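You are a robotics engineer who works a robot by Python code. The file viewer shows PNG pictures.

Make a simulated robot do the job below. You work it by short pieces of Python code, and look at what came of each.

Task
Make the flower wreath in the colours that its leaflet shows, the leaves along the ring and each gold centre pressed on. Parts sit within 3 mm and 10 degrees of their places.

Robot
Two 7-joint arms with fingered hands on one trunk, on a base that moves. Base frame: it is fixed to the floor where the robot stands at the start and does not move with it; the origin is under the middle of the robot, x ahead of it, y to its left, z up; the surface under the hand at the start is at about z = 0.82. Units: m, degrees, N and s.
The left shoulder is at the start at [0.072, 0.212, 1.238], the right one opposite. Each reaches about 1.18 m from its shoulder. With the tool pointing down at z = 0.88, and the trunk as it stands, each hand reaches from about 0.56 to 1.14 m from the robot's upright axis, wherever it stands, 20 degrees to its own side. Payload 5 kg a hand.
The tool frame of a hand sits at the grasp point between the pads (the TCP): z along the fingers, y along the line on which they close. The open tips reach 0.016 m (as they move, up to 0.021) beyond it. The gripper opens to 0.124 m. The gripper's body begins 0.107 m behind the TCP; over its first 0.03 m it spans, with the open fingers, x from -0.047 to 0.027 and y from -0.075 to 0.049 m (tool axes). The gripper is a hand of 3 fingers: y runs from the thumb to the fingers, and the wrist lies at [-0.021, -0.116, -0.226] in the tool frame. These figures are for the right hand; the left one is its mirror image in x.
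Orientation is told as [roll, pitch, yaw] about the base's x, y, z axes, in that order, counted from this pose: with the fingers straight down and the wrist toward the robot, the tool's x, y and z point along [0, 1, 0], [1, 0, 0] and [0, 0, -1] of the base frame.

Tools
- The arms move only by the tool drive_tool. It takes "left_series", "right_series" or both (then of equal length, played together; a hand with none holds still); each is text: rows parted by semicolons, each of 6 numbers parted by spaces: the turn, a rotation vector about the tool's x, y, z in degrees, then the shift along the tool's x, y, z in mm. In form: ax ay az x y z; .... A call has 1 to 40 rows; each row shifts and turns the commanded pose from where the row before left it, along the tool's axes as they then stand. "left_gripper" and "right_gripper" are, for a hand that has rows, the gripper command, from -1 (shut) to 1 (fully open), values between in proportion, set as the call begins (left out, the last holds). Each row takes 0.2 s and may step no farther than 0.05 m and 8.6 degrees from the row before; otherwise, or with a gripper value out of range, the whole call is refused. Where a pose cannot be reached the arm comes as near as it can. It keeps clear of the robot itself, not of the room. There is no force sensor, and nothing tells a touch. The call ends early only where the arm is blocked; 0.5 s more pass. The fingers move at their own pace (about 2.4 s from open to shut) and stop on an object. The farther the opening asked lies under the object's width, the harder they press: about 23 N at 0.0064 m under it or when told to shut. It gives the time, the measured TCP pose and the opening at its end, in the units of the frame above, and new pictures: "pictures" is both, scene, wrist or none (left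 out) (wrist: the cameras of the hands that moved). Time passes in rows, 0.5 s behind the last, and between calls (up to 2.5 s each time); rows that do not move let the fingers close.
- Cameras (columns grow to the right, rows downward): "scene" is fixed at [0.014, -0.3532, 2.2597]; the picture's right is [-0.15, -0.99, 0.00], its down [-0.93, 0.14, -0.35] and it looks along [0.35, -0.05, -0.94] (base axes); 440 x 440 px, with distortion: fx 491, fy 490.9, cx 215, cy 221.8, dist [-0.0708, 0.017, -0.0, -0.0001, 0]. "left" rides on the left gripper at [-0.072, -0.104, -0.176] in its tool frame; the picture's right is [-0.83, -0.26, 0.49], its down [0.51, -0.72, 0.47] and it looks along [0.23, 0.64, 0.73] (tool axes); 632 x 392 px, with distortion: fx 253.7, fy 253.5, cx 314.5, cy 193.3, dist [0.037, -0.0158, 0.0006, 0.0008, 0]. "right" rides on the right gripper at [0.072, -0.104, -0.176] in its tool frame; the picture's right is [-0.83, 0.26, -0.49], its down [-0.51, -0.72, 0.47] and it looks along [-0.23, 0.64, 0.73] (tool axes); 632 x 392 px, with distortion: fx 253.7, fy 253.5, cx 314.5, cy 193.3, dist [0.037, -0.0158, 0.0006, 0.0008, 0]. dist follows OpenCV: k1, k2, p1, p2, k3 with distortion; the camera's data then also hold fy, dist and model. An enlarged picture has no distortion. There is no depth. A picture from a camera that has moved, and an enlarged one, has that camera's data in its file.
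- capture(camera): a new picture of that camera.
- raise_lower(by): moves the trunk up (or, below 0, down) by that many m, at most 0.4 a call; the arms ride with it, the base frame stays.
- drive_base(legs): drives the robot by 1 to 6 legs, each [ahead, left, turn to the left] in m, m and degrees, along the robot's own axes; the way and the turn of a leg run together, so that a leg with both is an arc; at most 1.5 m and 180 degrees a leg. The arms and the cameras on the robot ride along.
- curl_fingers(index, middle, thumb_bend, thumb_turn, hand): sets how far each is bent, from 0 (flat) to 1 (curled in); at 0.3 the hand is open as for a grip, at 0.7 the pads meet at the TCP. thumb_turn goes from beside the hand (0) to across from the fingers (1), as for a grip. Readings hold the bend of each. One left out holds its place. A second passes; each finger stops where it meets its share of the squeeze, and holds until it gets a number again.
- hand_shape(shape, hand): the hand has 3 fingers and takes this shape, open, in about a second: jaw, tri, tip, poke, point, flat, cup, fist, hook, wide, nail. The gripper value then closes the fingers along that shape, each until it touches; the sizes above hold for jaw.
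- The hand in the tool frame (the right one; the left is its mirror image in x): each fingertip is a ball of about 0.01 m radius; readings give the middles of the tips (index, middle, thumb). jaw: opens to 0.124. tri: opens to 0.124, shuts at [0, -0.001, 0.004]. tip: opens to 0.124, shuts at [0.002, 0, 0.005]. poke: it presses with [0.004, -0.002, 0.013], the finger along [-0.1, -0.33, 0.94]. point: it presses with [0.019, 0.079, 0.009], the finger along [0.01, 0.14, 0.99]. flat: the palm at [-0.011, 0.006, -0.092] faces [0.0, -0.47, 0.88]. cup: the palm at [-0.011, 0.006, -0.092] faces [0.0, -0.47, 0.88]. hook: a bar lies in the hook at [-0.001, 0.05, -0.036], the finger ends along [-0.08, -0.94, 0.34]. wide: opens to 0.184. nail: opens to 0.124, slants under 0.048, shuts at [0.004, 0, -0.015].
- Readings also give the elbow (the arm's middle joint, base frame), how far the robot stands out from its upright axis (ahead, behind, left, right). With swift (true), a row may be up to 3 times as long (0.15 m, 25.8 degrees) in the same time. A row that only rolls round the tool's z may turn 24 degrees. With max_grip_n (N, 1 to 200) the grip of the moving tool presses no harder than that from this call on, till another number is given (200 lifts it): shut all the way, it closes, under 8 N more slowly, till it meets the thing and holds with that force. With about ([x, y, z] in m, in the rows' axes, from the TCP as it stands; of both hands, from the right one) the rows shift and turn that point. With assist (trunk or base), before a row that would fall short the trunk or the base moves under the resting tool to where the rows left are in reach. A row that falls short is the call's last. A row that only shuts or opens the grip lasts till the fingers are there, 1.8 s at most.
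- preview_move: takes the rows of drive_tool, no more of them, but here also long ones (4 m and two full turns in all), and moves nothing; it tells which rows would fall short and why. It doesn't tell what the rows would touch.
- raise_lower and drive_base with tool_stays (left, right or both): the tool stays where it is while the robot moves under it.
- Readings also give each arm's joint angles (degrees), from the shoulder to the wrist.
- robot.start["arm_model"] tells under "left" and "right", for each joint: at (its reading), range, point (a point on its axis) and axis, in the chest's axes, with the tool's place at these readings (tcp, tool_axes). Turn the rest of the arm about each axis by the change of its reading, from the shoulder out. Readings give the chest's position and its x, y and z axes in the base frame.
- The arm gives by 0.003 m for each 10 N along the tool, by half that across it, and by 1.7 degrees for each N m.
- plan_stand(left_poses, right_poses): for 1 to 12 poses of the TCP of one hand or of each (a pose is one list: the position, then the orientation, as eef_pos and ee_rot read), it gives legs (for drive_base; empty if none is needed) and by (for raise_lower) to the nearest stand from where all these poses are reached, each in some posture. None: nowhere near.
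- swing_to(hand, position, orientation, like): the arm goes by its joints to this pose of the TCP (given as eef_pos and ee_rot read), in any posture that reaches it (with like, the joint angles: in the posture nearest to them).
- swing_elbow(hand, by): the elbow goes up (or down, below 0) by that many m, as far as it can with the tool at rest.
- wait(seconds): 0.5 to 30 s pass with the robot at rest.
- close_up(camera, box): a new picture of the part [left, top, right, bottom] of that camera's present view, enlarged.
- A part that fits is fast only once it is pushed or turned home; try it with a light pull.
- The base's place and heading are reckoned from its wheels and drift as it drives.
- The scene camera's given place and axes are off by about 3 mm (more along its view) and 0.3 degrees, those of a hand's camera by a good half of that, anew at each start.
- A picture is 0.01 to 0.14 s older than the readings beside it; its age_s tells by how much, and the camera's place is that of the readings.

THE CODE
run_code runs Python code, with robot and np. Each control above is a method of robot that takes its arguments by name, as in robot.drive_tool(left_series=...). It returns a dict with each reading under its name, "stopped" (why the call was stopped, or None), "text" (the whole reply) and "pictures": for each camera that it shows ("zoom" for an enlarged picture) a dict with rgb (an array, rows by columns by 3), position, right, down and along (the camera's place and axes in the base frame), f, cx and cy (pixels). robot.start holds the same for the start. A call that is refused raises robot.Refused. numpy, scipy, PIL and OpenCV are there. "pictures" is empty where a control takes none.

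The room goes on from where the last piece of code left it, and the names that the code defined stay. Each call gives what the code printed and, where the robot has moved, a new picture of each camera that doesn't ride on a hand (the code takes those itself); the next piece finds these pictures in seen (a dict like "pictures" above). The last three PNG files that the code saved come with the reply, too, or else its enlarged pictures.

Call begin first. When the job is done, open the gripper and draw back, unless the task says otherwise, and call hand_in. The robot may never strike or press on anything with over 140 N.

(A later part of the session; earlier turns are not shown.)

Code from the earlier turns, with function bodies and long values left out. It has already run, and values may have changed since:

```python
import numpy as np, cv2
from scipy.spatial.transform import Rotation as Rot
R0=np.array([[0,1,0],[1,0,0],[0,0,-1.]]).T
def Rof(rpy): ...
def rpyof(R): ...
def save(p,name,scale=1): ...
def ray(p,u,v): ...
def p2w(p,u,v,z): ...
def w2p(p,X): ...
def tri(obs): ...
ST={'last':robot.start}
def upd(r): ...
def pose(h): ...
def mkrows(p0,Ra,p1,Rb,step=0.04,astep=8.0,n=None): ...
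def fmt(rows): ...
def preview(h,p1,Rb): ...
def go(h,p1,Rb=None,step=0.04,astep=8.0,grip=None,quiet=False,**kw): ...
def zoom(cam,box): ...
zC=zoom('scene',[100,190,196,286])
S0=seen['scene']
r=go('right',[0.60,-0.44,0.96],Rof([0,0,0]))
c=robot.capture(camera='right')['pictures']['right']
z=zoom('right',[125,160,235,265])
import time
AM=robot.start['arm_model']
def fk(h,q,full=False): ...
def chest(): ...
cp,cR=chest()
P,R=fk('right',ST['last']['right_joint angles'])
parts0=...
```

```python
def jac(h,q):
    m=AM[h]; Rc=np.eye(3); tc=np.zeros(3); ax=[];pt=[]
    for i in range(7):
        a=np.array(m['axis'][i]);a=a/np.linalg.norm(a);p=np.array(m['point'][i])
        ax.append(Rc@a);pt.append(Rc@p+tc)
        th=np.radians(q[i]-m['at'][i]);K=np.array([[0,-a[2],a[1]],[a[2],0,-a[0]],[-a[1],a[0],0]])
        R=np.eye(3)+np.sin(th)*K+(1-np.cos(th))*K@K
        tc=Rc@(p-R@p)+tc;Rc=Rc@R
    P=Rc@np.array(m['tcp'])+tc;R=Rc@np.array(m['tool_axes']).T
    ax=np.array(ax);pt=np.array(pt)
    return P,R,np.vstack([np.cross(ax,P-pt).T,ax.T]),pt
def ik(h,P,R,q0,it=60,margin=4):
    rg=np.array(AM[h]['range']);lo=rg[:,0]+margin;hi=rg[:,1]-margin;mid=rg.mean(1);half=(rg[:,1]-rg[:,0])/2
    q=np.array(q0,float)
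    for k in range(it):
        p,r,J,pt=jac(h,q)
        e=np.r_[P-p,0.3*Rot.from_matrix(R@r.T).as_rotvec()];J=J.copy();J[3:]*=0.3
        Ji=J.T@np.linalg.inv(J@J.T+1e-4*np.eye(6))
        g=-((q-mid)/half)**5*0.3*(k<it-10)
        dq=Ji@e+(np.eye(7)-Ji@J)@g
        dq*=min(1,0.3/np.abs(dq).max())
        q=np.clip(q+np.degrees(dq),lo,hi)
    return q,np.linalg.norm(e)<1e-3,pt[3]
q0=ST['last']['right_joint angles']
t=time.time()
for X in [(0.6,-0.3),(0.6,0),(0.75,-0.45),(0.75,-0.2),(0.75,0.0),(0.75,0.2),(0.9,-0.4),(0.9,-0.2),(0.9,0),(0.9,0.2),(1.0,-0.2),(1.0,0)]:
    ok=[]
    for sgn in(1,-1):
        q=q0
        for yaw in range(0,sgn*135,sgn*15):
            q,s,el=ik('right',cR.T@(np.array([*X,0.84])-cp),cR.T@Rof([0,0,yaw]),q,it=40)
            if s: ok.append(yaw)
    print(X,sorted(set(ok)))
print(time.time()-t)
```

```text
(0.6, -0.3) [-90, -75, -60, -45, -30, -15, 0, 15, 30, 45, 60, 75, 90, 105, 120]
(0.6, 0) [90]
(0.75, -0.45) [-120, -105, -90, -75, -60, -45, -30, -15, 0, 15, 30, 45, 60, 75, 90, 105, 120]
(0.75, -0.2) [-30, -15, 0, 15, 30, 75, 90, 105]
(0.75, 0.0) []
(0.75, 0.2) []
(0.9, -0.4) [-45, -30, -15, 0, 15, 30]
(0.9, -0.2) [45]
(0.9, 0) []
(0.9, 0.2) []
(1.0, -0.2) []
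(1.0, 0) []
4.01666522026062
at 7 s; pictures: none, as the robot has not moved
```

```python
for X in [(0.75,0.0),(0.6,0.0),(0.9,-0.2),(0.45,0.0)]:
    q,s,el=ik('right',cR.T@(np.array([*X,0.84])-cp),cR.T@Rof([0,0,0]),q0,it=100); print(X,np.round(q),s,cp+cR@el)
    print(preview('right',[*X,0.84],Rof([0,0,0]))['text'])
```

```text
(0.75, 0.0) [-62. 143.  69. 106.  44. -67.  93.] False [ 0.4745 -0.4717  1.2296]
every row is in reach
right fingertips at the last pose, as now bent (base frame): [[0.821, 0.01, 0.837], [0.822, -0.015, 0.836], [0.678, 0.001, 0.839]]
(0.6, 0.0) [-62. 143.  66. 126.  37. -79. 107.] False [ 0.474  -0.4724  1.2276]
every row is in reach
right fingertips at the last pose, as now bent (base frame): [[0.671, 0.011, 0.837], [0.672, -0.014, 0.836], [0.528, 0.002, 0.839]]
(0.9, -0.2) [-55. 143.  56.  84.  60. -40.  70.] False [ 0.4709 -0.4749  1.272 ]
every row is in reach
right fingertips at the last pose, as now bent (base frame): [[0.971, -0.189, 0.835], [0.972, -0.214, 0.834], [0.828, -0.198, 0.838]]
(0.45, 0.0) [-62. 143.  62. 140.  32. -94. 122.] False [ 0.4734 -0.4733  1.2253]
right hand would fall short: row 7, 8, 9, 10, 11, 12 (row 7: joint 4 at its end (1 is at the shoulder); short by 0.03 m and 0.0 degrees; another posture of the arm reaches the last pose; with assist the robot looks for a place from which the rows are in reach)
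right fingertips at the last pose, as now bent (base frame): [[0.521, 0.011, 0.837], [0.522, -0.014, 0.836], [0.378, 0.001, 0.84]]
at 7 s; pictures: scene
```

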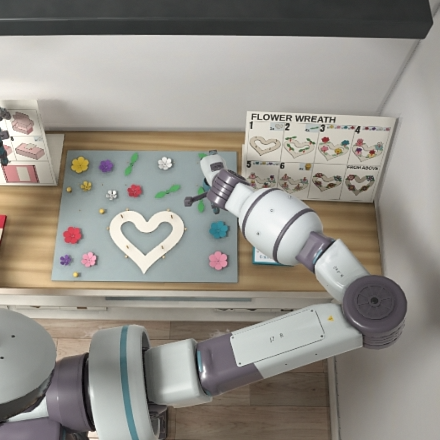

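```python
from scipy.optimize import least_squares
def ik(h,P,R,q0,margin=4,w=2e-3):
    rg=np.array(AM[h]['range']);lo=rg[:,0]+margin;hi=rg[:,1]-margin;mid=rg.mean(1);half=(rg[:,1]-rg[:,0])/2
    def f(q):
        p,r,J,pt=jac(h,q)
        return np.r_[p-P,0.3*Rot.from_matrix(r@R.T).as_rotvec(),w*((q-mid)/half)**3]
    def Jf(q):
        p,r,J,pt=jac(h,q);J=J.copy()*np.pi/180;J[3:]*=0.3
        return np.vstack([J,np.diag(w*3*((q-mid)/half)**2/half)])
    s=least_squares(f,np.clip(q0,lo+.1,hi-.1),Jf,bounds=(lo,hi),max_nfev=80)
    return s.x,np.linalg.norm(s.fun[:6])<1e-3,jac(h,s.x)[3][3]
t=time.time()
for X in [(0.6,-0.3),(0.6,0),(0.6,0.1),(0.75,-0.45),(0.75,-0.2),(0.75,0.0),(0.75,0.2),(0.9,-0.4),(0.9,-0.2),(0.9,0),(0.9,0.2),(1.0,-0.2),(1.0,0)]:
    ok=[]
    qq,s,el=ik('right',cR.T@(np.array([*X,0.84])-cp),cR.T@Rof([0,0,0]),[30,50,0,90,30,-70,50])
    for sgn in(1,-1):
        q=qq
        for yaw in range(0,sgn*150,sgn*15):
            q,s,e2=ik('right',cR.T@(np.array([*X,0.84])-cp),cR.T@Rof([0,0,yaw]),q)
            if s: ok.append(yaw)
    print(X,np.round(qq),np.round(cp+cR@el,2),sorted(set(ok)))
print(time.time()-t)
```

```text
(0.6, -0.3) [ 51.  67. -39. 129.  35. -70.  55.] [ 0.18 -0.64  1.06] [-90, -75, -60, -45, -30, -15, 0, 15, 30, 45, 60, 75, 90, 105, 120, 135]
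(0.6, 0) [ 90.  36. -85. 126.  29. -92.  86.] [ 0.44 -0.46  1.05] [-75, -60, -45, -30, -15, 0, 15, 30, 45, 60, 75, 90, 105, 120, 135]
(0.6, 0.1) [104.  22. -99. 119.  36. -90. 101.] [ 0.51 -0.36  1.13] [-60, -45, -30, -15, 0, 15, 30, 45, 60, 75, 90, 105, 120, 135]
(0.75, -0.45) [ 62.  65. -40. 101.  51. -59.  31.] [ 0.22 -0.63  1.07] [-135, -120, -105, -90, -75, -60, -45, -30, -15, 0, 15, 30, 45, 60, 75, 90, 105, 120, 135]
(0.75, -0.2) [ 75.  48. -57. 110.  35. -75.  54.] [ 0.34 -0.55  1.02] [-105, -90, -75, -60, -45, -30, -15, 0, 15, 30, 45, 60, 75, 90, 105, 120, 135]
(0.75, 0.0) [ 96.  32. -85. 105.  35. -79.  77.] [ 0.47 -0.43  1.09] [-105, -90, -75, -60, -45, -30, -15, 0, 15, 30, 45, 60, 75, 90, 105, 120, 135]
(0.75, 0.2) [101.   9. -91.  89.  37. -82.  85.] [ 0.53 -0.25  1.1 ] [-105, -90, -75, -60, -45, -30, -15, 0, 15, 30, 45, 60, 75, 90, 105, 120, 135]
(0.9, -0.4) [ 78.  47. -47.  78.  49. -61.  23.] [ 0.36 -0.54  1.04] [-135, -120, -105, -90, -75, -60, -45, -30, -15, 0, 15, 30, 45, 60, 75, 90]
(0.9, -0.2) [ 87.  38. -63.  84.  41. -66.  44.] [ 0.42 -0.48  1.05] [-135, -120, -105, -90, -75, -60, -45, -30, -15, 0, 15, 30, 45, 60, 75, 90, 105, 120]
(0.9, 0) [ 95.  22. -77.  79.  38. -70.  60.] [ 0.5  -0.36  1.07] [-105, -90, -75, -60, -45, -30, -15, 0, 15, 30, 45, 60, 75, 90, 105]
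(0.9, 0.2) [ 99.   1. -82.  61.  37. -70.  66.] [ 0.53 -0.18  1.09] [-45, -30, -15, 0, 15, 30, 45, 60, 75, 90]
(1.0, -0.2) [ 93.  27. -64.  61.  45. -59.  33.] [ 0.48 -0.4   1.07] [-75, -60, -45, -30, -15, 0, 15, 30, 45, 60]
(1.0, 0) [ 97.  12. -72.  54.  41. -62.  46.] [ 0.52 -0.28  1.09] [-60, -45, -30, -15, 0, 15, 30, 45, 60]
7.535798072814941
at 7 s; pictures: none, as the robot has not moved
```

```python
r=upd(robot.drive_base(legs=[[-0.14,0,0]]))
print(r['text'])
```

```text
clock: 8.9
left_eef_pos: [0.6472, 0.117, 1.0739]
left_ee_rot: [0.0, 0.1, 0.0]
left_opening: 0.1235
left_shape: jaw
left_bend: [0.3, 0.3, 0.3, 0.97]
left_fingertips: [[-0.009, 0.0706, 0.0047], [0.0155, 0.071, 0.0047], [0.0006, -0.0719, 0.0022]]
left_joint angles: [77.0, 15.1, -22.5, 107.2, 20.2, -112.4, 27.7]
left_elbow: [0.3127, 0.3235, 0.9639]
right_eef_pos: [0.4598, -0.4402, 0.9614]
right_ee_rot: [-0.1, -0.2, 0.1]
right_opening: 0.1234
right_shape: jaw
right_bend: [0.3, 0.3, 0.3, 0.97]
right_fingertips: [[0.0096, 0.0711, 0.0042], [-0.0161, 0.0714, 0.0049], [0.0009, -0.0722, 0.0023]]
right_joint angles: [17.8, 102.9, -5.5, 126.0, 60.2, -43.3, 54.1]
right_elbow: [-0.0132, -0.6807, 1.3363]
trunk travel left (down, up): [-0.432, 0.131]
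robot x, y, heading: [-0.1403, -0.0026, -0.1]
stands out: [0.881, 0.26, 0.404, 0.769]
chest position: [-0.0828, 0.0005, 1.2478]
chest axes: [[0.8886, -0.0001, -0.4587], [0.0001, 1.0, 0.0], [0.4587, -0.0001, 0.8886]]
at 9 s; pictures: scene
```

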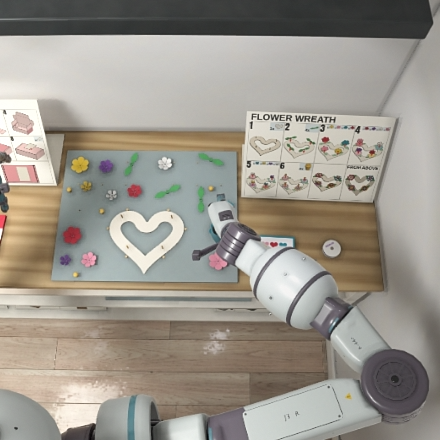

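```python
r=go('right',[0.56,-0.28,0.93],Rof([0,0,0]))
r=upd(robot.swing_elbow(hand='right',by=-0.2)); print(r['right_joint angles'],r['right_elbow'],pose('right')[0])
r=upd(robot.hand_shape(shape='nail',hand='right')); print(r['right_fingertips'],r['right_opening'],r['right_bend'],pose('right')[0],r['right_ee_rot'])
for i in range(3):
    r=go('right',[0.56,-0.28,0.93],Rof([0,0,0]))
c=robot.capture(camera='right')['pictures']['right']; save(c,'r.png',2)
```

```text
right at [ 0.5628 -0.2772  0.9305] [-0.1 -0.3  0.1] err mm [2.8 2.8 0.5] ang 0.3 open 0.1234 t 11.3
[-65.9, 114.2, 82.8, 119.7, 50.2, -62.5, 65.0] [0.1615, -0.6327, 1.22] [ 0.5628 -0.2774  0.9308]
[[0.0007, 0.0713, 0.0028], [-0.0127, -0.0034, -0.055], [0.0009, -0.0722, 0.0023]] 0.116 [0.31, 0.92, 0.3, 0.97] [ 0.5629 -0.2772  0.9305] [-0.1, -0.3, 0.1]
right at [ 0.5587 -0.2808  0.9287] [0.1 0.2 0.1] err mm [-1.3 -0.8 -1.3] ang 0.2 open 0.116 t 15.3
right at [ 0.5589 -0.2798  0.9305] [0.1 0.2 0.1] err mm [-1.1  0.2  0.5] ang 0.2 open 0.116 t 16.6
right at [ 0.5592 -0.2807  0.9307] [ 0.  -0.3 -0.4] err mm [-0.8 -0.7  0.7] ang 0.5 open 0.116 t 17.2
at 17 s; pictures: scene, r.png
```

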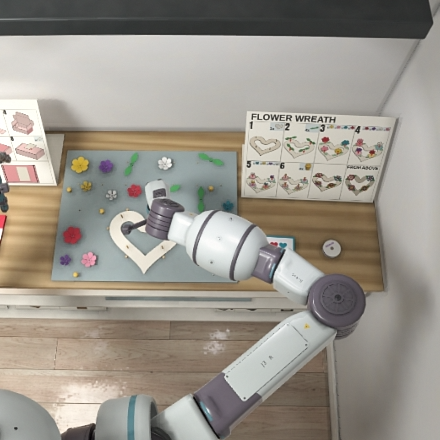

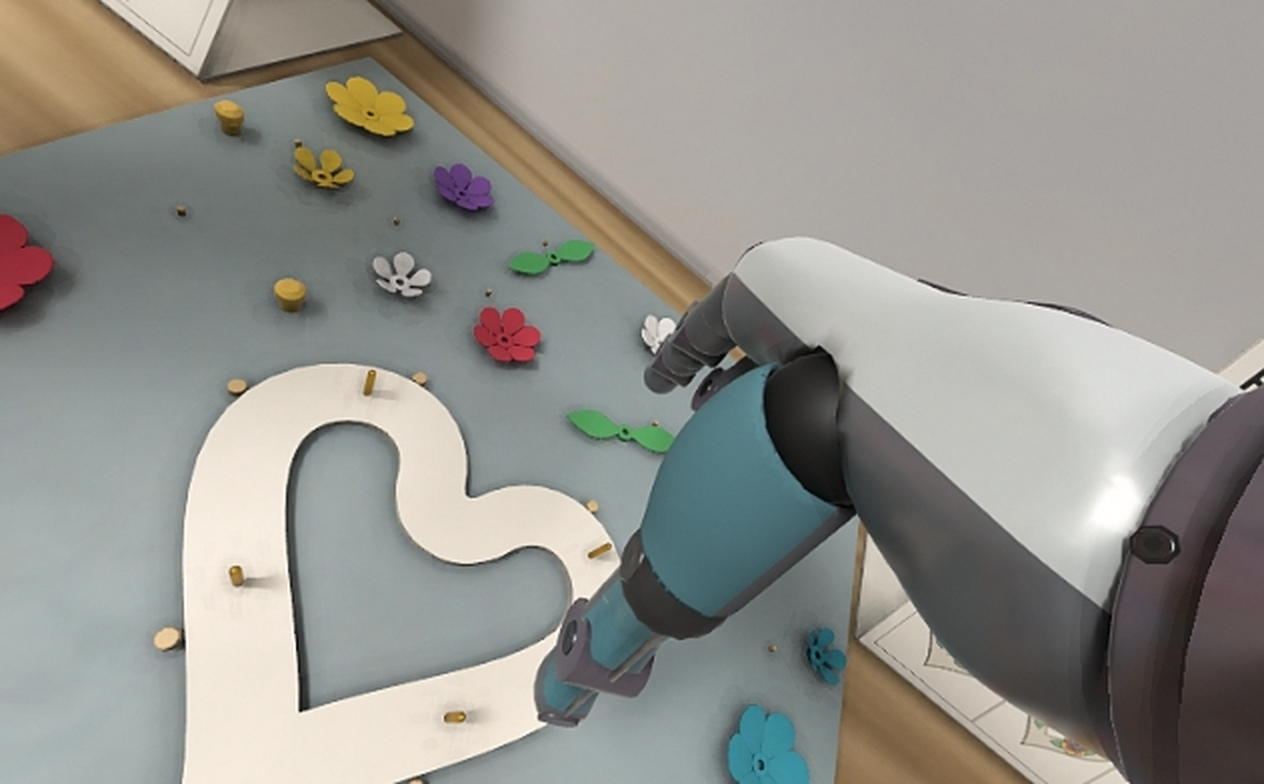

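```python
r=go('right',[0.52,-0.30,1.06],Rof([0,0,0]))
cp,cR=chest()
qq,s,el=ik('right',cR.T@(np.array([0.52,-0.30,1.06])-cp),cR.T@Rof([0,0,0]),[75,48,-57,110,35,-75,54]); print(qq,s,cp+cR@el)
qa=np.array(r['right_joint angles'])
for a in np.linspace(0,1,9):
    P,R,pts=fk('right',qa*(1-a)+qq*a,True); print(np.round(cp+cR@P,2),np.round(cp+cR@pts[3],2),np.round(cp+cR@pts[5],2))
```

```text
right at [ 0.5207 -0.3006  1.0609] [ 0.2 -0.1  0. ] err mm [ 0.7 -0.6  0.9] ang 0.2 open 0.116 t 20.5
[106.1448  71.0636 -70.8196 125.5783  62.1513 -77.1835  55.0761] True [ 0.1195 -0.6532  1.2141]
[ 0.52 -0.3   1.06] [ 0.11 -0.65  1.3 ] [ 0.4  -0.32  1.29]
[ 0.51 -0.38  1.08] [ 0.06 -0.67  1.32] [ 0.39 -0.38  1.3 ]
[ 0.49 -0.44  1.08] [ 0.01 -0.68  1.31] [ 0.37 -0.42  1.3 ]
[ 0.47 -0.47  1.07] [-0.02 -0.69  1.28] [ 0.35 -0.45  1.3 ]
[ 0.47 -0.47  1.05] [-0.03 -0.69  1.24] [ 0.35 -0.46  1.28]
[ 0.47 -0.44  1.04] [-0.01 -0.69  1.21] [ 0.36 -0.45  1.27]
[ 0.49 -0.4   1.04] [ 0.02 -0.68  1.19] [ 0.37 -0.42  1.26]
[ 0.51 -0.35  1.04] [ 0.07 -0.67  1.19] [ 0.39 -0.37  1.27]
[ 0.52 -0.3   1.06] [ 0.12 -0.65  1.21] [ 0.4  -0.32  1.29]
at 21 s; pictures: scene
```

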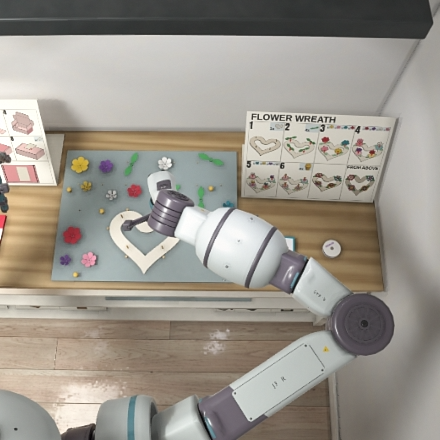

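```python
r=upd(robot.swing_to(hand='right',position=[0.52,-0.30,1.06],orientation=[0,0,0],like=[float(x) for x in qq])); print(r['right_joint angles'],r['right_elbow'],pose('right')[0])
r=go('right',[0.55,-0.27,0.92],Rof([0,0,0])); print(r['right_joint angles'],r['right_elbow'])
log=[]
for i in range(4):
    r=upd(robot.wait(seconds=0.5)); print(r['right_eef_pos'],r['right_ee_rot'])
for i in range(3):
    r=upd(robot.drive_tool(right_series='0 0 0 0 0 0')); print(r['right_eef_pos'],r['right_ee_rot'])
```

```text
[101.6, 70.5, -65.5, 125.5, 61.9, -78.8, 54.4] [0.1231, -0.6488, 1.1996] [ 0.5203 -0.3005  1.0598]
right at [ 0.5498 -0.2679  0.9209] [ 0.1 -0.3  0.3] err mm [-0.2  2.1  0.9] ang 0.4 open 0.116 t 32.7
[93.9, 65.4, -74.0, 121.5, 47.2, -69.5, 60.3] [0.1517, -0.6306, 1.1532]
[0.5495, -0.2674, 0.9207] [-0.3, -0.2, 0.3]
[0.5495, -0.2673, 0.9208] [-0.3, -0.1, 0.3]
[0.5495, -0.2673, 0.9208] [-0.3, -0.2, 0.3]
[0.5495, -0.2673, 0.9208] [-0.3, -0.1, 0.3]
[0.5495, -0.2673, 0.9208] [-0.3, -0.1, 0.3]
[0.5495, -0.2673, 0.9208] [-0.3, -0.2, 0.3]
[0.5495, -0.2673, 0.9208] [-0.3, -0.2, 0.3]
at 36 s; pictures: scene
```

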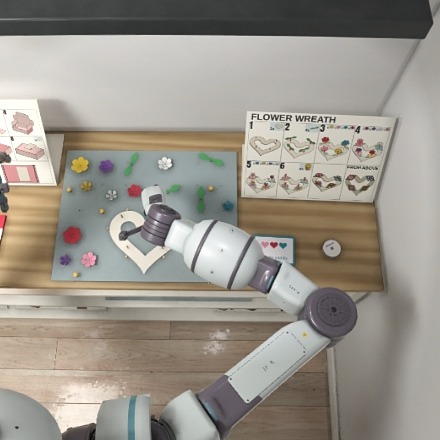

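```python
def zoomat(cam,X,half=0.03,full=None):
    # enlarged picture centred on world point X, about +-half m tall
    c=full or robot.capture(camera=cam)['pictures'][cam]
    u,v=w2p(c,X); dpt=(np.array(X)-c['position'])@c['along']
    H,W=c['rgb'].shape[:2]
    hh=max(half*c['f']/dpt,H/12); hw=hh*W/H
    hh=min(hh,H/2);hw=min(hw,W/2)
    u=np.clip(u,hw,W-hw);v=np.clip(v,hh,H-hh)
    return zoom(cam,[u-hw,v-hh,u+hw,v+hh])
def pegblob(z):
    im=z['rgb'].astype(float); m=(im[...,0]-im[...,2])/(im.sum(2)+1)
    w=np.clip((m-0.08)/0.1,0,1); 
    n,lab,st,ce=cv2.connectedComponentsWithStats((w>0.5).astype(np.uint8))
    H,W=w.shape
    k=min([i for i in range(1,n) if st[i,4]>200],key=lambda i:np.hypot(ce[i,0]-W/2,ce[i,1]-H/2))
    return ce[k]
PB=np.array([0.4995,-0.1584,0.837])
def meas():
    z=zoomat('right',PB); u,v=pegblob(z); return p2w(z,u,v,0.837),z
X0,z=meas(); save(z,'a.png',1.5); p0=pose('right')[0]
for d in [(0.5,0,0)]*3+[(-0.5,0,0)]*4+[(0,0.5,0)]*3+[(0,-0.5,0)]*3+[(0,0,1)]*3+[(0,0,-1)]*3:
    r=upd(robot.drive_tool(right_series='0 0 0 %f %f %f'%d))
    X,z=meas()
    print(d,np.round((pose('right')[0]-p0)*1000,1),r['right_ee_rot'],'peg seen at',np.round((X-X0)[:2]*1000,2))
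```

```text
(0.5, 0, 0) [0. 0. 0.] [-0.3, -0.2, 0.3] peg seen at [-0.   -0.01]
(0.5, 0, 0) [0. 0. 0.] [-0.3, -0.1, 0.3] peg seen at [-0.    0.01]
(0.5, 0, 0) [-0.5  0.2  0. ] [-0.3, -0.1, 0.3] peg seen at [-1.88 -0.41]
(-0.5, 0, 0) [ 0.3 -1.2  0. ] [-0.3, -0.2, 0.3] peg seen at [-1.96 -2.41]
(-0.5, 0, 0) [ 0.3 -1.2 -0.1] [-0.3, -0.2, 0.3] peg seen at [-2.   -2.45]
(-0.5, 0, 0) [-0.5 -2.5 -0.5] [-0.3, -0.2, 0.3] peg seen at [-0.77  0.48]
(-0.5, 0, 0) [-0.5 -2.5 -0.6] [-0.3, -0.1, 0.3] peg seen at [-0.81  0.44]
(0, 0.5, 0) [ 1.4 -2.8 -0.9] [-0.3, -0.1, 0.3] peg seen at [-1.03 -1.23]
(0, 0.5, 0) [ 1.3 -2.7 -0.8] [-0.3, -0.2, 0.3] peg seen at [-0.97 -1.14]
(0, 0.5, 0) [ 2.4 -3.6 -2. ] [-0.3, -0.1, 0.3] peg seen at [-1.29 -0.7 ]
(0, -0.5, 0) [ 2.4 -3.6 -1.9] [-0.3, -0.2, 0.3] peg seen at [-1.28 -0.72]
(0, -0.5, 0) [ 1.6 -3.4  0.2] [-0.3, -0.2, 0.3] peg seen at [ 0.55 -0.93]
(0, -0.5, 0) [ 1.7 -3.4  0. ] [-0.3, -0.1, 0.3] peg seen at [ 0.46 -0.95]
(0, 0, 1) [ 0.6 -3.6 -1.3] [-0.3, -0.2, 0.3] peg seen at [-2.32  0.42]
(0, 0, 1) [ 0.9 -4.  -1.7] [-0.3, -0.1, 0.3] peg seen at [ 0.1  -1.63]
(0, 0, 1) [-0.7 -3.9 -3.6] [-0.3, -0.2, 0.3] peg seen at [-0.83 -2.08]
(0, 0, -1) [-0.2 -3.7 -2.2] [-0.3, -0.2, 0.3] peg seen at [-1.44 -0.44]
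(0, 0, -1) [ 1.4 -3.7 -2.5] [-0.3, -0.1, 0.3] peg seen at [-1.14 -0.95]
(0, 0, -1) [ 0.3 -3.9 -1.1] [-0.3, -0.2, 0.3] peg seen at [-2.61 -0.69]
at 48 s; pictures: scene, a.png
```

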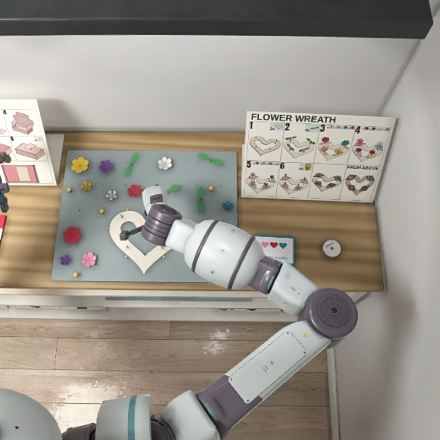

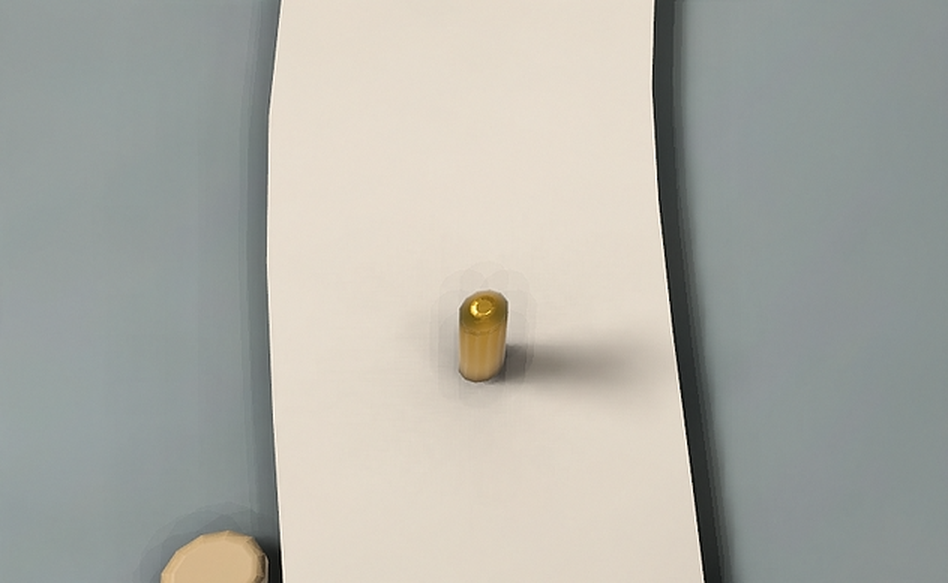

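```python
PEG0=dict(TL=np.array([0.6023,-0.151,0.837]),TR=np.array([0.5772,-0.3038,0.837]),BL=np.array([0.4995,-0.1584,0.837]),BR=np.array([0.4824,-0.2632,0.837]))
def camobs(names):
    c=robot.capture(camera='right')['pictures']['right'];o=[]
    for n in names:
        z=zoomat('right',PEG0[n],full=c); u,v=pegblob(z); o.append([(u-z['cx'])/z['f'],(v-z['cy'])/z['f']])
    return c,np.array(o)
names=['TL','BL','BR']
c0,o0=camobs(names); Rc0=np.array([c0['right'],c0['down'],c0['along']]).T
Xs=[]
for o in o0:
    d=Rc0@np.r_[o,1]; Xs.append(c0['position']+d*(0.837-c0['position'][2])/d[2])
def truemove(o):
    A=np.zeros((3,3));b=np.zeros(3)
    for X,oo in zip(Xs,o):
        d=Rc0@np.r_[oo,1];d/=np.linalg.norm(d);M=np.eye(3)-np.outer(d,d);A+=M;b+=M@X
    return np.linalg.solve(A,b)-c0['position']
p0=pose('right')[0];cum=np.zeros(3);t=time.time()
for d in [(0.5,0,0)]*3+[(-0.5,0,0)]*3+[(0,0.5,0)]*3+[(0,-0.5,0)]*3+[(0,0,1)]*3+[(0,0,-1)]*3+[(3,0,0),(-3,0,0),(0,0,0)]:
    r=upd(robot.drive_tool(right_series='0 0 0 %f %f %f'%d)); cum+=R0@np.array(d)
    c,o=camobs(names)
    print(cum,'read',np.round((pose('right')[0]-p0)*1000,1),'true',np.round(truemove(o)*1000,2))
print(time.time()-t)
```

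```text
[0.  0.5 0. ] read [-0.6  1.8 -0.3] true [ 0.27  0.95 -0.22]
[0. 1. 0.] read [-0.5  1.8 -0.2] true [ 0.22  1.01 -0.13]
[0.  1.5 0. ] read [ 0.9  2.6 -0.4] true [ 0.42  1.97 -0.22]
[0. 1. 0.] read [ 0.9  2.6 -0.4] true [ 0.41  2.03 -0.12]
[0.  0.5 0. ] read [1.4 1.1 1.1] true [ 0.23  1.09 -0.02]
[0. 0. 0.] read [1.4 1.1 1. ] true [ 0.21  0.99 -0.04]
[0.5 0.  0. ] read [1.4 1.  1. ] true [ 0.22  0.98 -0.01]
[1. 0. 0.] read [1.4 1.  1. ] true [ 0.24  0.98 -0.  ]
[1.5 0.  0. ] read [ 1.4  1.2 -0.1] true [ 1.39  0.74 -0.2 ]
[1. 0. 0.] read [1.4 1.3 0. ] true [1.33 0.87 0.01]
[0.5 0.  0. ] read [-0.1  1.2  0.8] true [-0.03  0.14  0.06]
[0. 0. 0.] read [0.  1.1 0.8] true [0.08 0.02 0.  ]
[ 0.  0. -1.] read [0.7 1.  0.5] true [-0.79  1.16  0.04]
[ 0.  0. -2.] read [ 0.1  2.4 -1.5] true [-0.77  1.17 -2.21]
[ 0.  0. -3.] read [ 0.1  2.5 -1.4] true [-0.78  1.21 -1.98]
[ 0.  0. -2.] read [-0.8  1.7 -1.4] true [-0.79  1.19 -0.8 ]
[ 0.  0. -1.] read [-0.6  2.2  0.7] true [-0.79  1.21  0.12]
[0. 0. 0.] read [-0.8  1.7  1.8] true [-0.78  1.17  1.15]
[0. 3. 0.] read [0.  3.5 1.2] true [-0.42  3.37  1.24]
[0. 0. 0.] read [0.  1.4 2. ] true [-0.85  1.28  1.26]
[0. 0. 0.] read [0.1 1.4 1.9] true [-0.8   1.17  1.22]
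63.29292678833008
at 63 s; pictures: scene, 224_zoom.png, 225_zoom.png, 226_zoom.png
```

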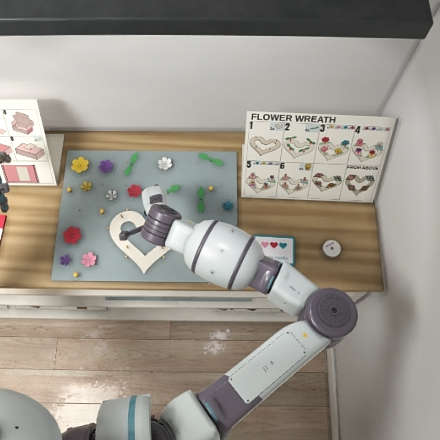

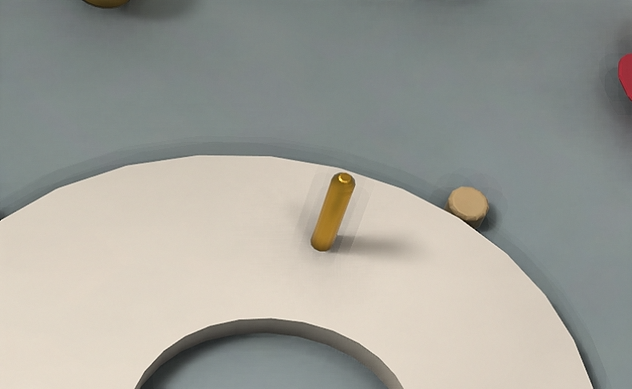

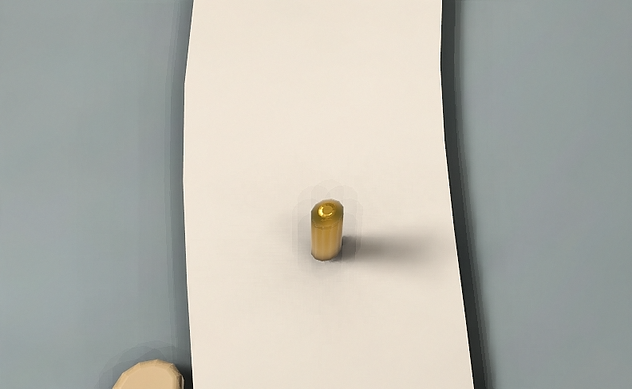

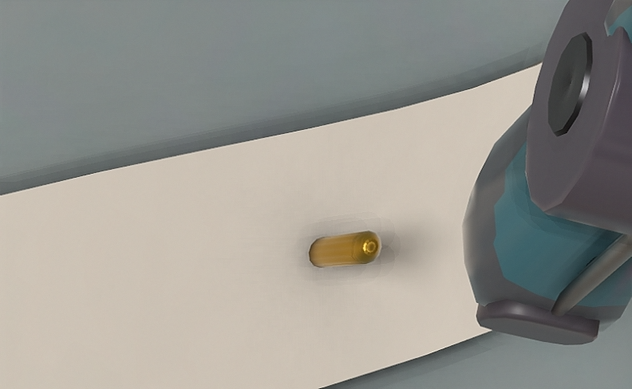

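```python
CMD={}
def resync(h):
    p,R=pose(h); CMD[h]=dict(p=p,R=R,vp=1e-6,vr=0.2**2)
resync('right');resync('left')
def fuse(h):
    c=CMD[h];p,R=pose(h)
    if np.linalg.norm(p-c['p'])>0.006: print('!! far from commanded',h,np.round((p-c['p'])*1000,1)); return
    k=c['vp']/(c['vp']+1e-6); c['p']=c['p']+k*(p-c['p']); c['vp']*=1-k
    k=c['vr']/(c['vr']+0.2**2); c['R']=Rot.from_rotvec(k*Rot.from_matrix(R@c['R'].T).as_rotvec()).as_matrix()@c['R']; c['vr']*=1-k
def go(h,p1=None,Rb=None,step=0.04,astep=8.0,grip=None,quiet=False,free=True,n=None,hold=0,**kw):
    c=CMD[h];p0,Ra=c['p'],c['R']
    p1=p0.copy() if p1 is None else np.array(p1,float)
    if Rb is None: Rb=Ra
    rows=mkrows(p0,Ra,p1,Rb,step,astep,n)+[np.zeros(6)]*hold
    for i in range(0,len(rows),40):
        a={h+'_series':fmt(rows[i:i+40])}
        if grip is not None: a[h+'_gripper']=float(grip)
        r=upd(robot.drive_tool(**a,**kw))
        if r.get('stopped'): break
    L=np.linalg.norm(p1-p0)
    if r.get('stopped'): resync(h); print(r['text'][:600])
    else:
        c['p']=p1;c['R']=Rb;c['vp']+=(L*np.radians(np.sqrt(c['vr'])))**2+(1e-4)**2;c['vr']+=0.01**2
        if free and L>0.004: fuse(h)
    p,R=pose(h)
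    if not quiet: print(h,'at',p,np.round(rpyof(R),1),'err',np.round((p-p1)*1000,1),'open',r[h+'_opening'],'q',np.round(r[h+'_joint angles']).astype(int))
    return r
def rel(h,d,**kw): return go(h,CMD[h]['p']+np.array(d,float)/1000,**kw)
def preview(h,p1,Rb):
    return robot.preview_move(**{h+'_series':fmt(mkrows(CMD[h]['p'],CMD[h]['R'],np.array(p1,float),Rb))})['text']
def mosaic(cam,boxes,mag=3):
    c=robot.capture(camera=cam)['pictures'][cam]
    H,W=c['rgb'].shape[:2]; f=c['f']*mag; cx=c['cx']*mag; cy=c['cy']*mag
    K=np.array([[c['f'],0,c['cx']],[0,c['fy'],c['cy']],[0,0,1.]]);K2=np.array([[f,0,cx],[0,f,cy],[0,0,1.]])
    m1,m2=cv2.initUndistortRectifyMap(K,np.array(c['dist']),None,K2,(W*mag,H*mag),cv2.CV_32FC1)
    im=cv2.remap(np.ascontiguousarray(c['rgb']),m1,m2,cv2.INTER_CUBIC); hi=np.zeros(im.shape[:2],bool)
    for b in boxes:
        z=zoom(cam,b); s=f/z['f']; A=np.array([[s,0,cx-s*z['cx']],[0,s,cy-s*z['cy']]])
        w=cv2.warpAffine(np.ascontiguousarray(z['rgb']),A,(W*mag,H*mag),flags=cv2.INTER_CUBIC)
        mk=np.zeros(z['rgb'].shape[:2],np.uint8);mk[3:-3,3:-3]=1
        mk=cv2.warpAffine(mk,A,(W*mag,H*mag),flags=cv2.INTER_NEAREST)>0
        im[mk]=w[mk];hi|=mk
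    v=dict(rgb=im,hi=hi,f=f,cx=cx,cy=cy,position=np.array(c['position']),right=np.array(c['right']),down=np.array(c['down']),along=np.array(c['along']),cam=cam,mag=mag)
    if cam!='scene': v['read']=pose(cam); v['cmd']=(CMD[cam]['p'].copy(),CMD[cam]['R'].copy())
    return v
def proj(p,X):
    X=np.asarray(X,float)-p['position']; zc=X@p['along']
    return np.stack([X@p['right']/zc*p['f']+p['cx'],X@p['down']/zc*p['f']+p['cy']],-1)
def ortho(p,C,half,res=0.0001,yaw=0):
    # top view: picture up = +x (turned by yaw), right = -y
    hx,hy=(half,half) if np.isscalar(half) else half
    a=np.arange(-round(hx/res),round(hx/res)+1)*res;b=np.arange(-round(hy/res),round(hy/res)+1)*res
    up=np.array([np.cos(np.radians(yaw)),np.sin(np.radians(yaw)),0]);rt=np.array([up[1],-up[0],0])
    X=np.array(C)+b[None,:,None]*rt-a[:,None,None]*up
    uv=proj(p,X).astype(np.float32)
    return cv2.remap(np.ascontiguousarray(p['rgb']),uv[...,0],uv[...,1],cv2.INTER_CUBIC)
TILES_R=[[x,y,x+210,y+134] for x in (0,200) for y in (0,129,258)]
def blank(): save(np.zeros((8,8,3)),'x.png')
V=[]
t=time.time()
for P,yaw in [((0.55,-0.30,0.92),0),((0.50,-0.24,0.90),-35),((0.56,-0.29,0.90),45),((0.62,-0.26,0.91),90)]:
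    go('right',P,Rof([0,0,yaw])); V.append(mosaic('right',TILES_R))
print(time.time()-t)
save(np.vstack([np.hstack([cv2.resize(v['rgb'],(632,392),interpolation=cv2.INTER_AREA) for v in V[i:i+2]]) for i in (0,2)]),'a.png')
```

```text
right at [ 0.5487 -0.3019  0.9186] [ 0.1 -0.3  0.3] err [-1.3 -1.9 -1.4] open 0.116 q [ 93  69 -74 121  48 -66  58]
right at [ 0.5006 -0.2406  0.8993] [  0.   -0.2 -35.3] err [ 0.6 -0.6 -0.7] open 0.116 q [  90   56  -74  128   37 -101   99]
right at [ 0.5601 -0.2896  0.8966] [-0.  -0.1 45.1] err [ 0.1  0.4 -3.4] open 0.116 q [ 94  68 -76 108  84 -49  -7]
right at [ 0.6193 -0.2591  0.9084] [ 0.4 -0.2 89.8] err [-0.7  0.9 -1.6] open 0.116 q [ 98  52 -73  83 111 -73 -65]
24.350385427474976
at 76 s; pictures: scene, a.png
```

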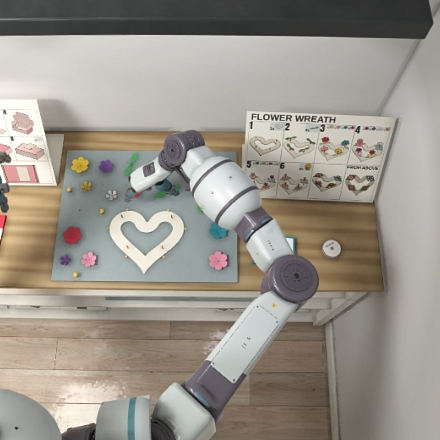

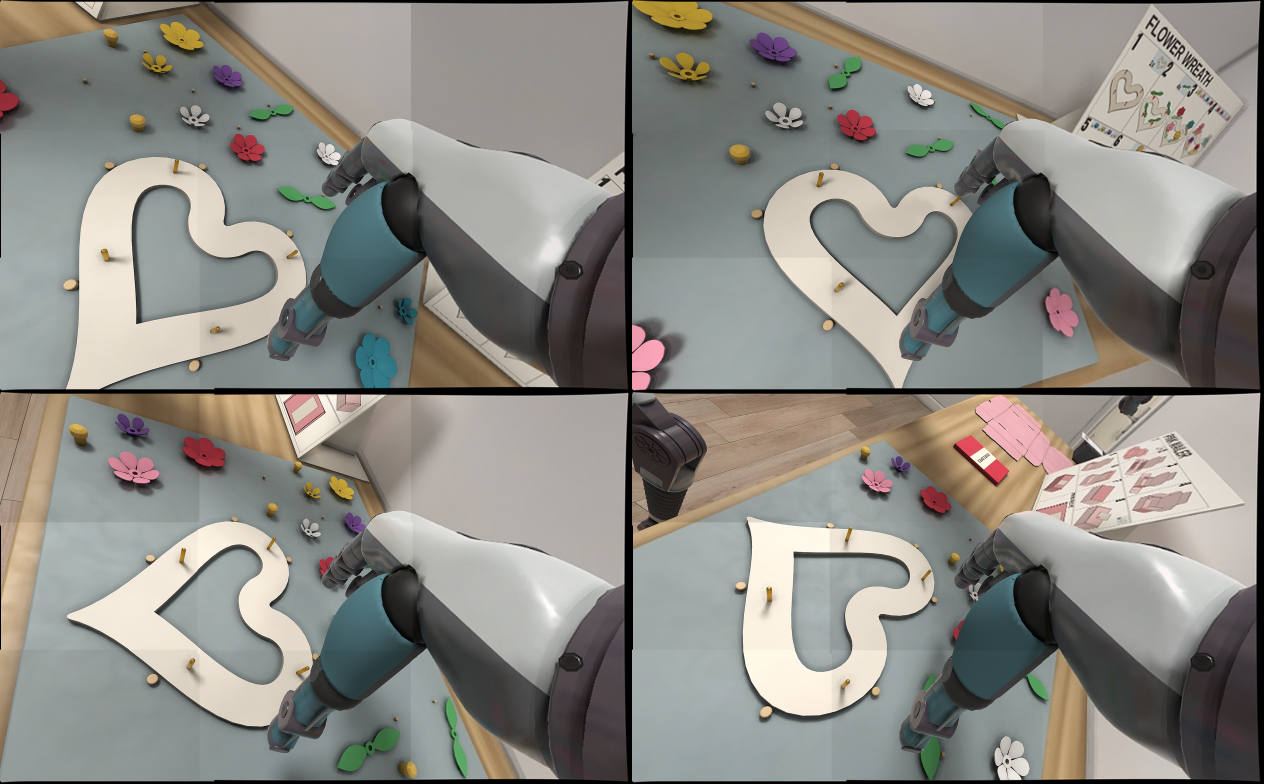

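```python
go('left',[0.52,0.30,1.06],Rof([0,0,-20]))
for P,yaw in [((0.72,-0.30,0.91),50),((0.74,-0.14,0.90),0),((0.60,-0.08,0.90),15),((0.50,-0.06,0.90),15),((0.52,-0.22,0.92),-70),((0.66,-0.36,0.90),-35),((0.52,-0.46,0.90),-10),((0.58,-0.42,0.90),35)]:
    go('right',P,Rof([0,0,yaw])); V.append(mosaic('right',TILES_R))
sm=[cv2.resize(v['rgb'][:,:1260],(315,294),interpolation=cv2.INTER_AREA) for v in V[4:]]
save(np.vstack([np.hstack(sm[i:i+4]) for i in (0,4)]),'a.png')
```

```text
left at [0.5202 0.299  1.0592] [ -0.1  -0.3 -20. ] err [ 0.2 -1.  -0.8] open 0.1235 q [ 63  49 -13 122  60 -96  18]
right at [ 0.7193 -0.2997  0.9099] [ 0.4 -0.1 50.2] err [-0.7  0.3 -0.1] open 0.116 q [100  51 -75  78  97 -56 -30]
right at [ 0.74   -0.1387  0.9004] [ 0.1  0.  -0.2] err [0.  1.3 0.4] open 0.116 q [104  39 -84  90  49 -66  59]
right at [ 0.5996 -0.0801  0.8995] [-0.1 -0.2 14.9] err [-0.4 -0.1 -0.5] open 0.116 q [102  45 -86 112  47 -67  59]
right at [ 0.4988 -0.06    0.899 ] [ 0.  -0.2 14.8] err [-1.2  0.  -1. ] open 0.116 q [100  47 -87 126  41 -74  69]
right at [ 0.522  -0.2203  0.921 ] [  0.3  -0.2 -70.2] err [ 2.  -0.3  1. ] open 0.116 q [ 107   45  -90  117   56 -116  137]
right at [ 0.6614 -0.3593  0.9005] [ -0.3   0.2 -34.9] err [1.4 0.7 0.5] open 0.116 q [ 114   56 -100  101   48  -75   89]
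right at [ 0.5211 -0.4576  0.899 ] [-0.4 -0.3 -9.8] err [ 1.1  2.4 -1. ] open 0.116 q [ 113   82 -100  117   50  -54   59]
right at [ 0.5809 -0.4196  0.8982] [ 0.2 -0.1 35.1] err [ 0.9  0.4 -1.8] open 0.116 q [ 118   74 -105  100   96  -40  -13]
at 100 s; pictures: scene, a.png
```

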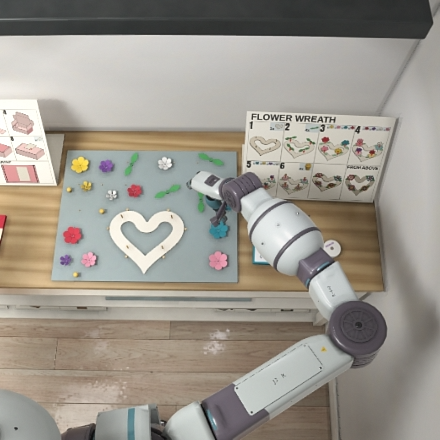

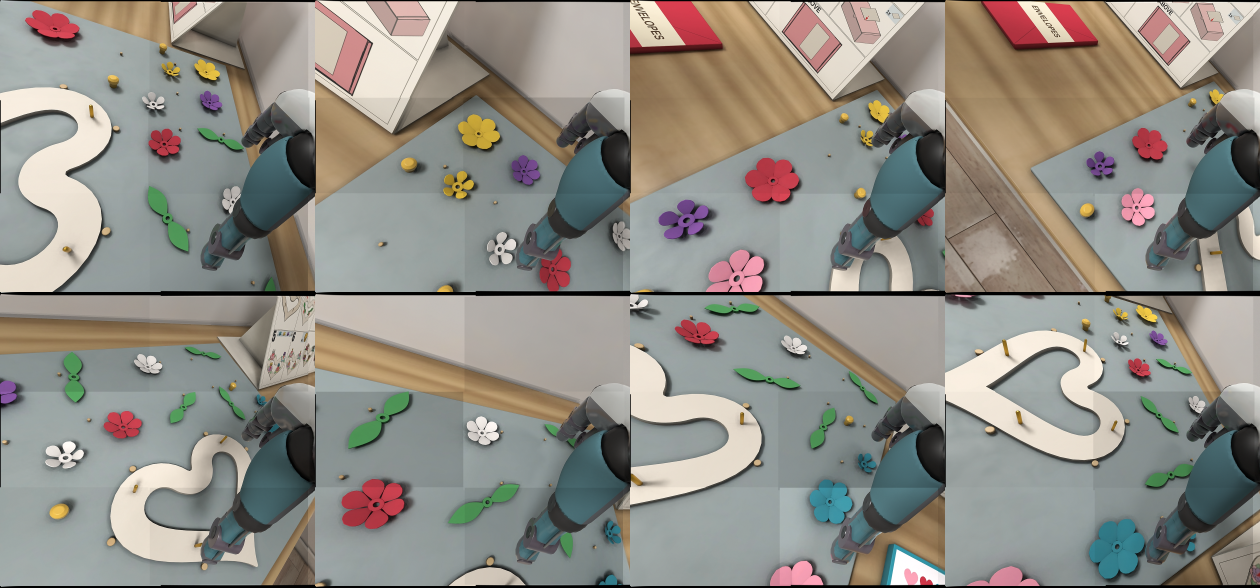

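```python
HANDPOLY=np.array([(318,172),(365,120),(410,112),(632,180),(632,392),(520,392),(440,280),(420,262),(345,325),(325,355),(290,368),(262,362),(262,325),(305,265),(322,215),(316,195)],np.float32)
def visible(v,X,mar=6,hi=True):
    u=proj(v,X); H,W=v['hi'].shape
    if (np.array(X)-v['position'])@v['along']<0.05: return False
    m=mar*v['mag']
    if not(m<u[0]<W-m and m<u[1]<H-m): return False
    if hi and not v['hi'][int(u[1]),int(u[0])]: return False
    uu=u/v['mag']
    if v['cam']=='left': uu=np.array([629-uu[0],uu[1]])
    return cv2.pointPolygonTest(HANDPOLY,(float(uu[0]),float(uu[1])),True)<-mar
HUB={k:p2w(S0,u,v,0.826) for k,(u,v) in parts0.items() if k[0]!='g'}
def elev(v,X):
    d=v['position']-X; return np.degrees(np.arcsin(d[2]/np.linalg.norm(d)))
def sheet(ims,cols,size=None,labels=None):
    h,w=ims[0].shape[:2] if size is None else size
    out=np.zeros((h*int(np.ceil(len(ims)/cols)),w*cols,3),np.uint8)
    for i,im in enumerate(ims):
        im=cv2.resize(im,(w,h),interpolation=cv2.INTER_AREA) if im.shape[:2]!=(h,w) else im.copy()
        if labels: cv2.putText(im,str(labels[i]),(2,11),0,0.4,(0,0,0),3);cv2.putText(im,str(labels[i]),(2,11),0,0.4,(255,255,255),1)
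        out[i//cols*h:(i//cols+1)*h,i%cols*w:(i%cols+1)*w]=im
    return out
ims=[];lb=[]
for k,X in HUB.items():
    vs=sorted([i for i,v in enumerate(V) if visible(v,X) and elev(v,X)>38],key=lambda i:-elev(V[i],X))[:4]
    for i in vs: ims.append(ortho(V[i],X,0.012,0.0002)); lb.append('%s %d'%(k,i))
save(sheet(ims,10,labels=lb),'a.png')
```

```text
at 100 s; pictures: a.png
```

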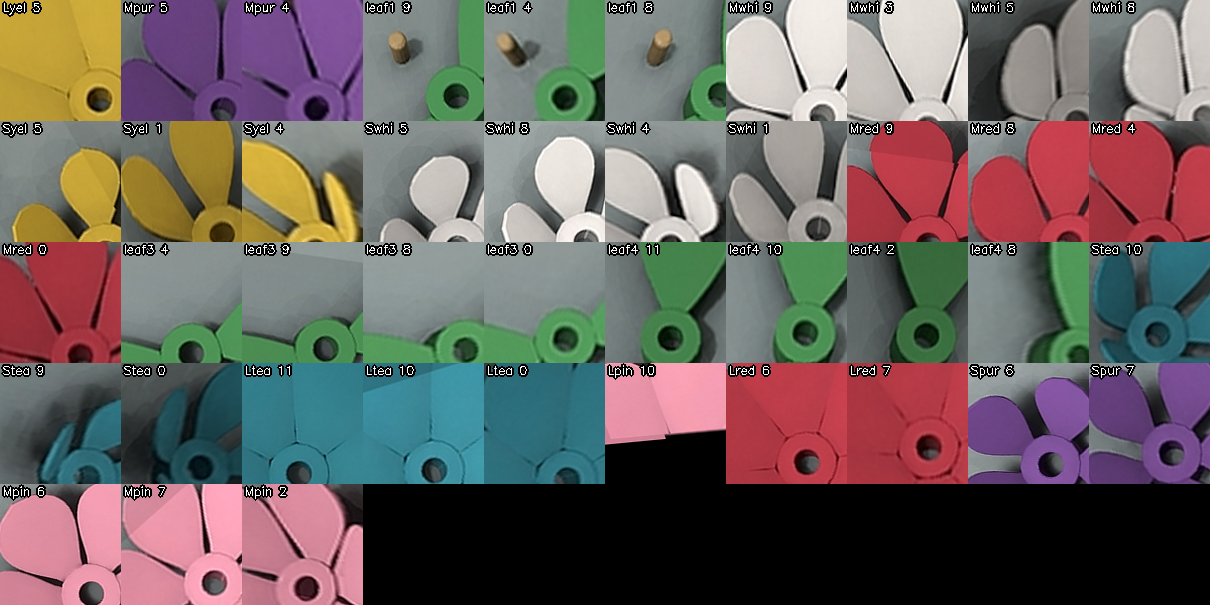

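```python
from scipy import ndimage as ndi
def lum(im): return im.astype(np.float32).max(2)*0.5+im.astype(np.float32).mean(2)*0.5
def ringkernels(r,sig=1.0):
    n=int(r+4);y,x=np.mgrid[-n:n+1,-n:n+1].astype(np.float32);d=np.hypot(x,y)+1e-6
    w=np.exp(-(d-r)**2/2/sig**2);w/=w.sum()
    return (w*x/d).astype(np.float32),(w*y/d).astype(np.float32),w.astype(np.float32)
def refine_circle(g,c,r,sign=1,win=4,n=48,fixr=False):
    # edge = steepest rise (sign=1: brighter outside) along rays; robust circle fit
    c=np.array(c,float);th=np.arange(n)*2*np.pi/n;d=np.stack([np.cos(th),np.sin(th)],1)
    for it in range(2):
        s=np.arange(-win,win+.01,0.25);P=c+(r+s)[None,:,None]*d[:,None,:]
        pr=ndi.map_coordinates(g,[P[...,1],P[...,0]],order=3,mode='nearest');dg=np.gradient(pr,axis=1)*4
        dg=dg*sign if sign else np.abs(dg)
        k=dg.argmax(1);st=dg.max(1);ok=(k>0)&(k<len(s)-1)&(st>0.2*np.percentile(st,75))
        if ok.sum()<8: return c,r,9,0
        E=c+(r+s[k])[:,None]*d
        f=lambda x:(np.hypot(*(E[ok]-x[:2]).T)-(r if fixr else x[2]))
        so=least_squares(f,np.r_[c,r],loss='cauchy',f_scale=0.5);c=so.x[:2];r=r if fixr else so.x[2]
    res=f(so.x)
    return c,r,np.median(np.abs(res)),(np.abs(res)<1).sum()/n
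def findhole(v,X,search=0.004,rh=0.00235,res=0.0001,draw=False):
    half=search+0.007;im=ortho(v,X,half,res);g=cv2.GaussianBlur(lum(im),(0,0),1.0);lg=np.log(g+10)
    gx=cv2.Sobel(lg,cv2.CV_32F,1,0)/8;gy=cv2.Sobel(lg,cv2.CV_32F,0,1)/8;m=np.hypot(gx,gy);nn=m+0.015
    kx,ky,kw=ringkernels(rh/res,1.5)
    sc=cv2.filter2D(gx/nn,-1,kx)+cv2.filter2D(gy/nn,-1,ky)
    N=im.shape[0]//2;y,x=np.mgrid[-N:N+1,-N:N+1];sc[np.hypot(x,y)>search/res]=-1
    j,i=np.unravel_index(sc.argmax(),sc.shape)
    c,r,e,fr=refine_circle(g,(i,j),rh/res)
    Y=np.array(X)+np.array([-(c[1]-N)*res,-(c[0]-N)*res,0])
    o=dict(X=Y,r=r*res,e=e,fr=fr,sc=sc.max(),uv=proj(v,Y))
    if draw:
        im=im.copy();cv2.circle(im,(int(c[0]*16),int(c[1]*16)),int(r*16),(0,255,255),1,cv2.LINE_AA,4);o['im']=im
    return o
OBS=[];ims=[];lb=[]
for k,X in HUB.items():
    X=X+[-0.0085,-0.004,0]
    for i,v in enumerate(V):
        if visible(v,X) and elev(v,X)>30:
            o=findhole(v,X,0.006,draw=True)
            good=o['sc']>0.35 and o['fr']>0.6 and abs(o['r']-0.00235)<0.0003
            if good: OBS.append((k,i,o['uv'],o))
            ims.append(o['im']);lb.append('%s %d %s'%(k,i,'' if good else 'X'))
save(sheet(ims,13,size=(96,96),labels=lb),'a.png'); print(len(OBS),np.median([o[3]['r'] for o in OBS]))
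```

```text
64 0.0025091289983147354
at 100 s; pictures: a.png
```

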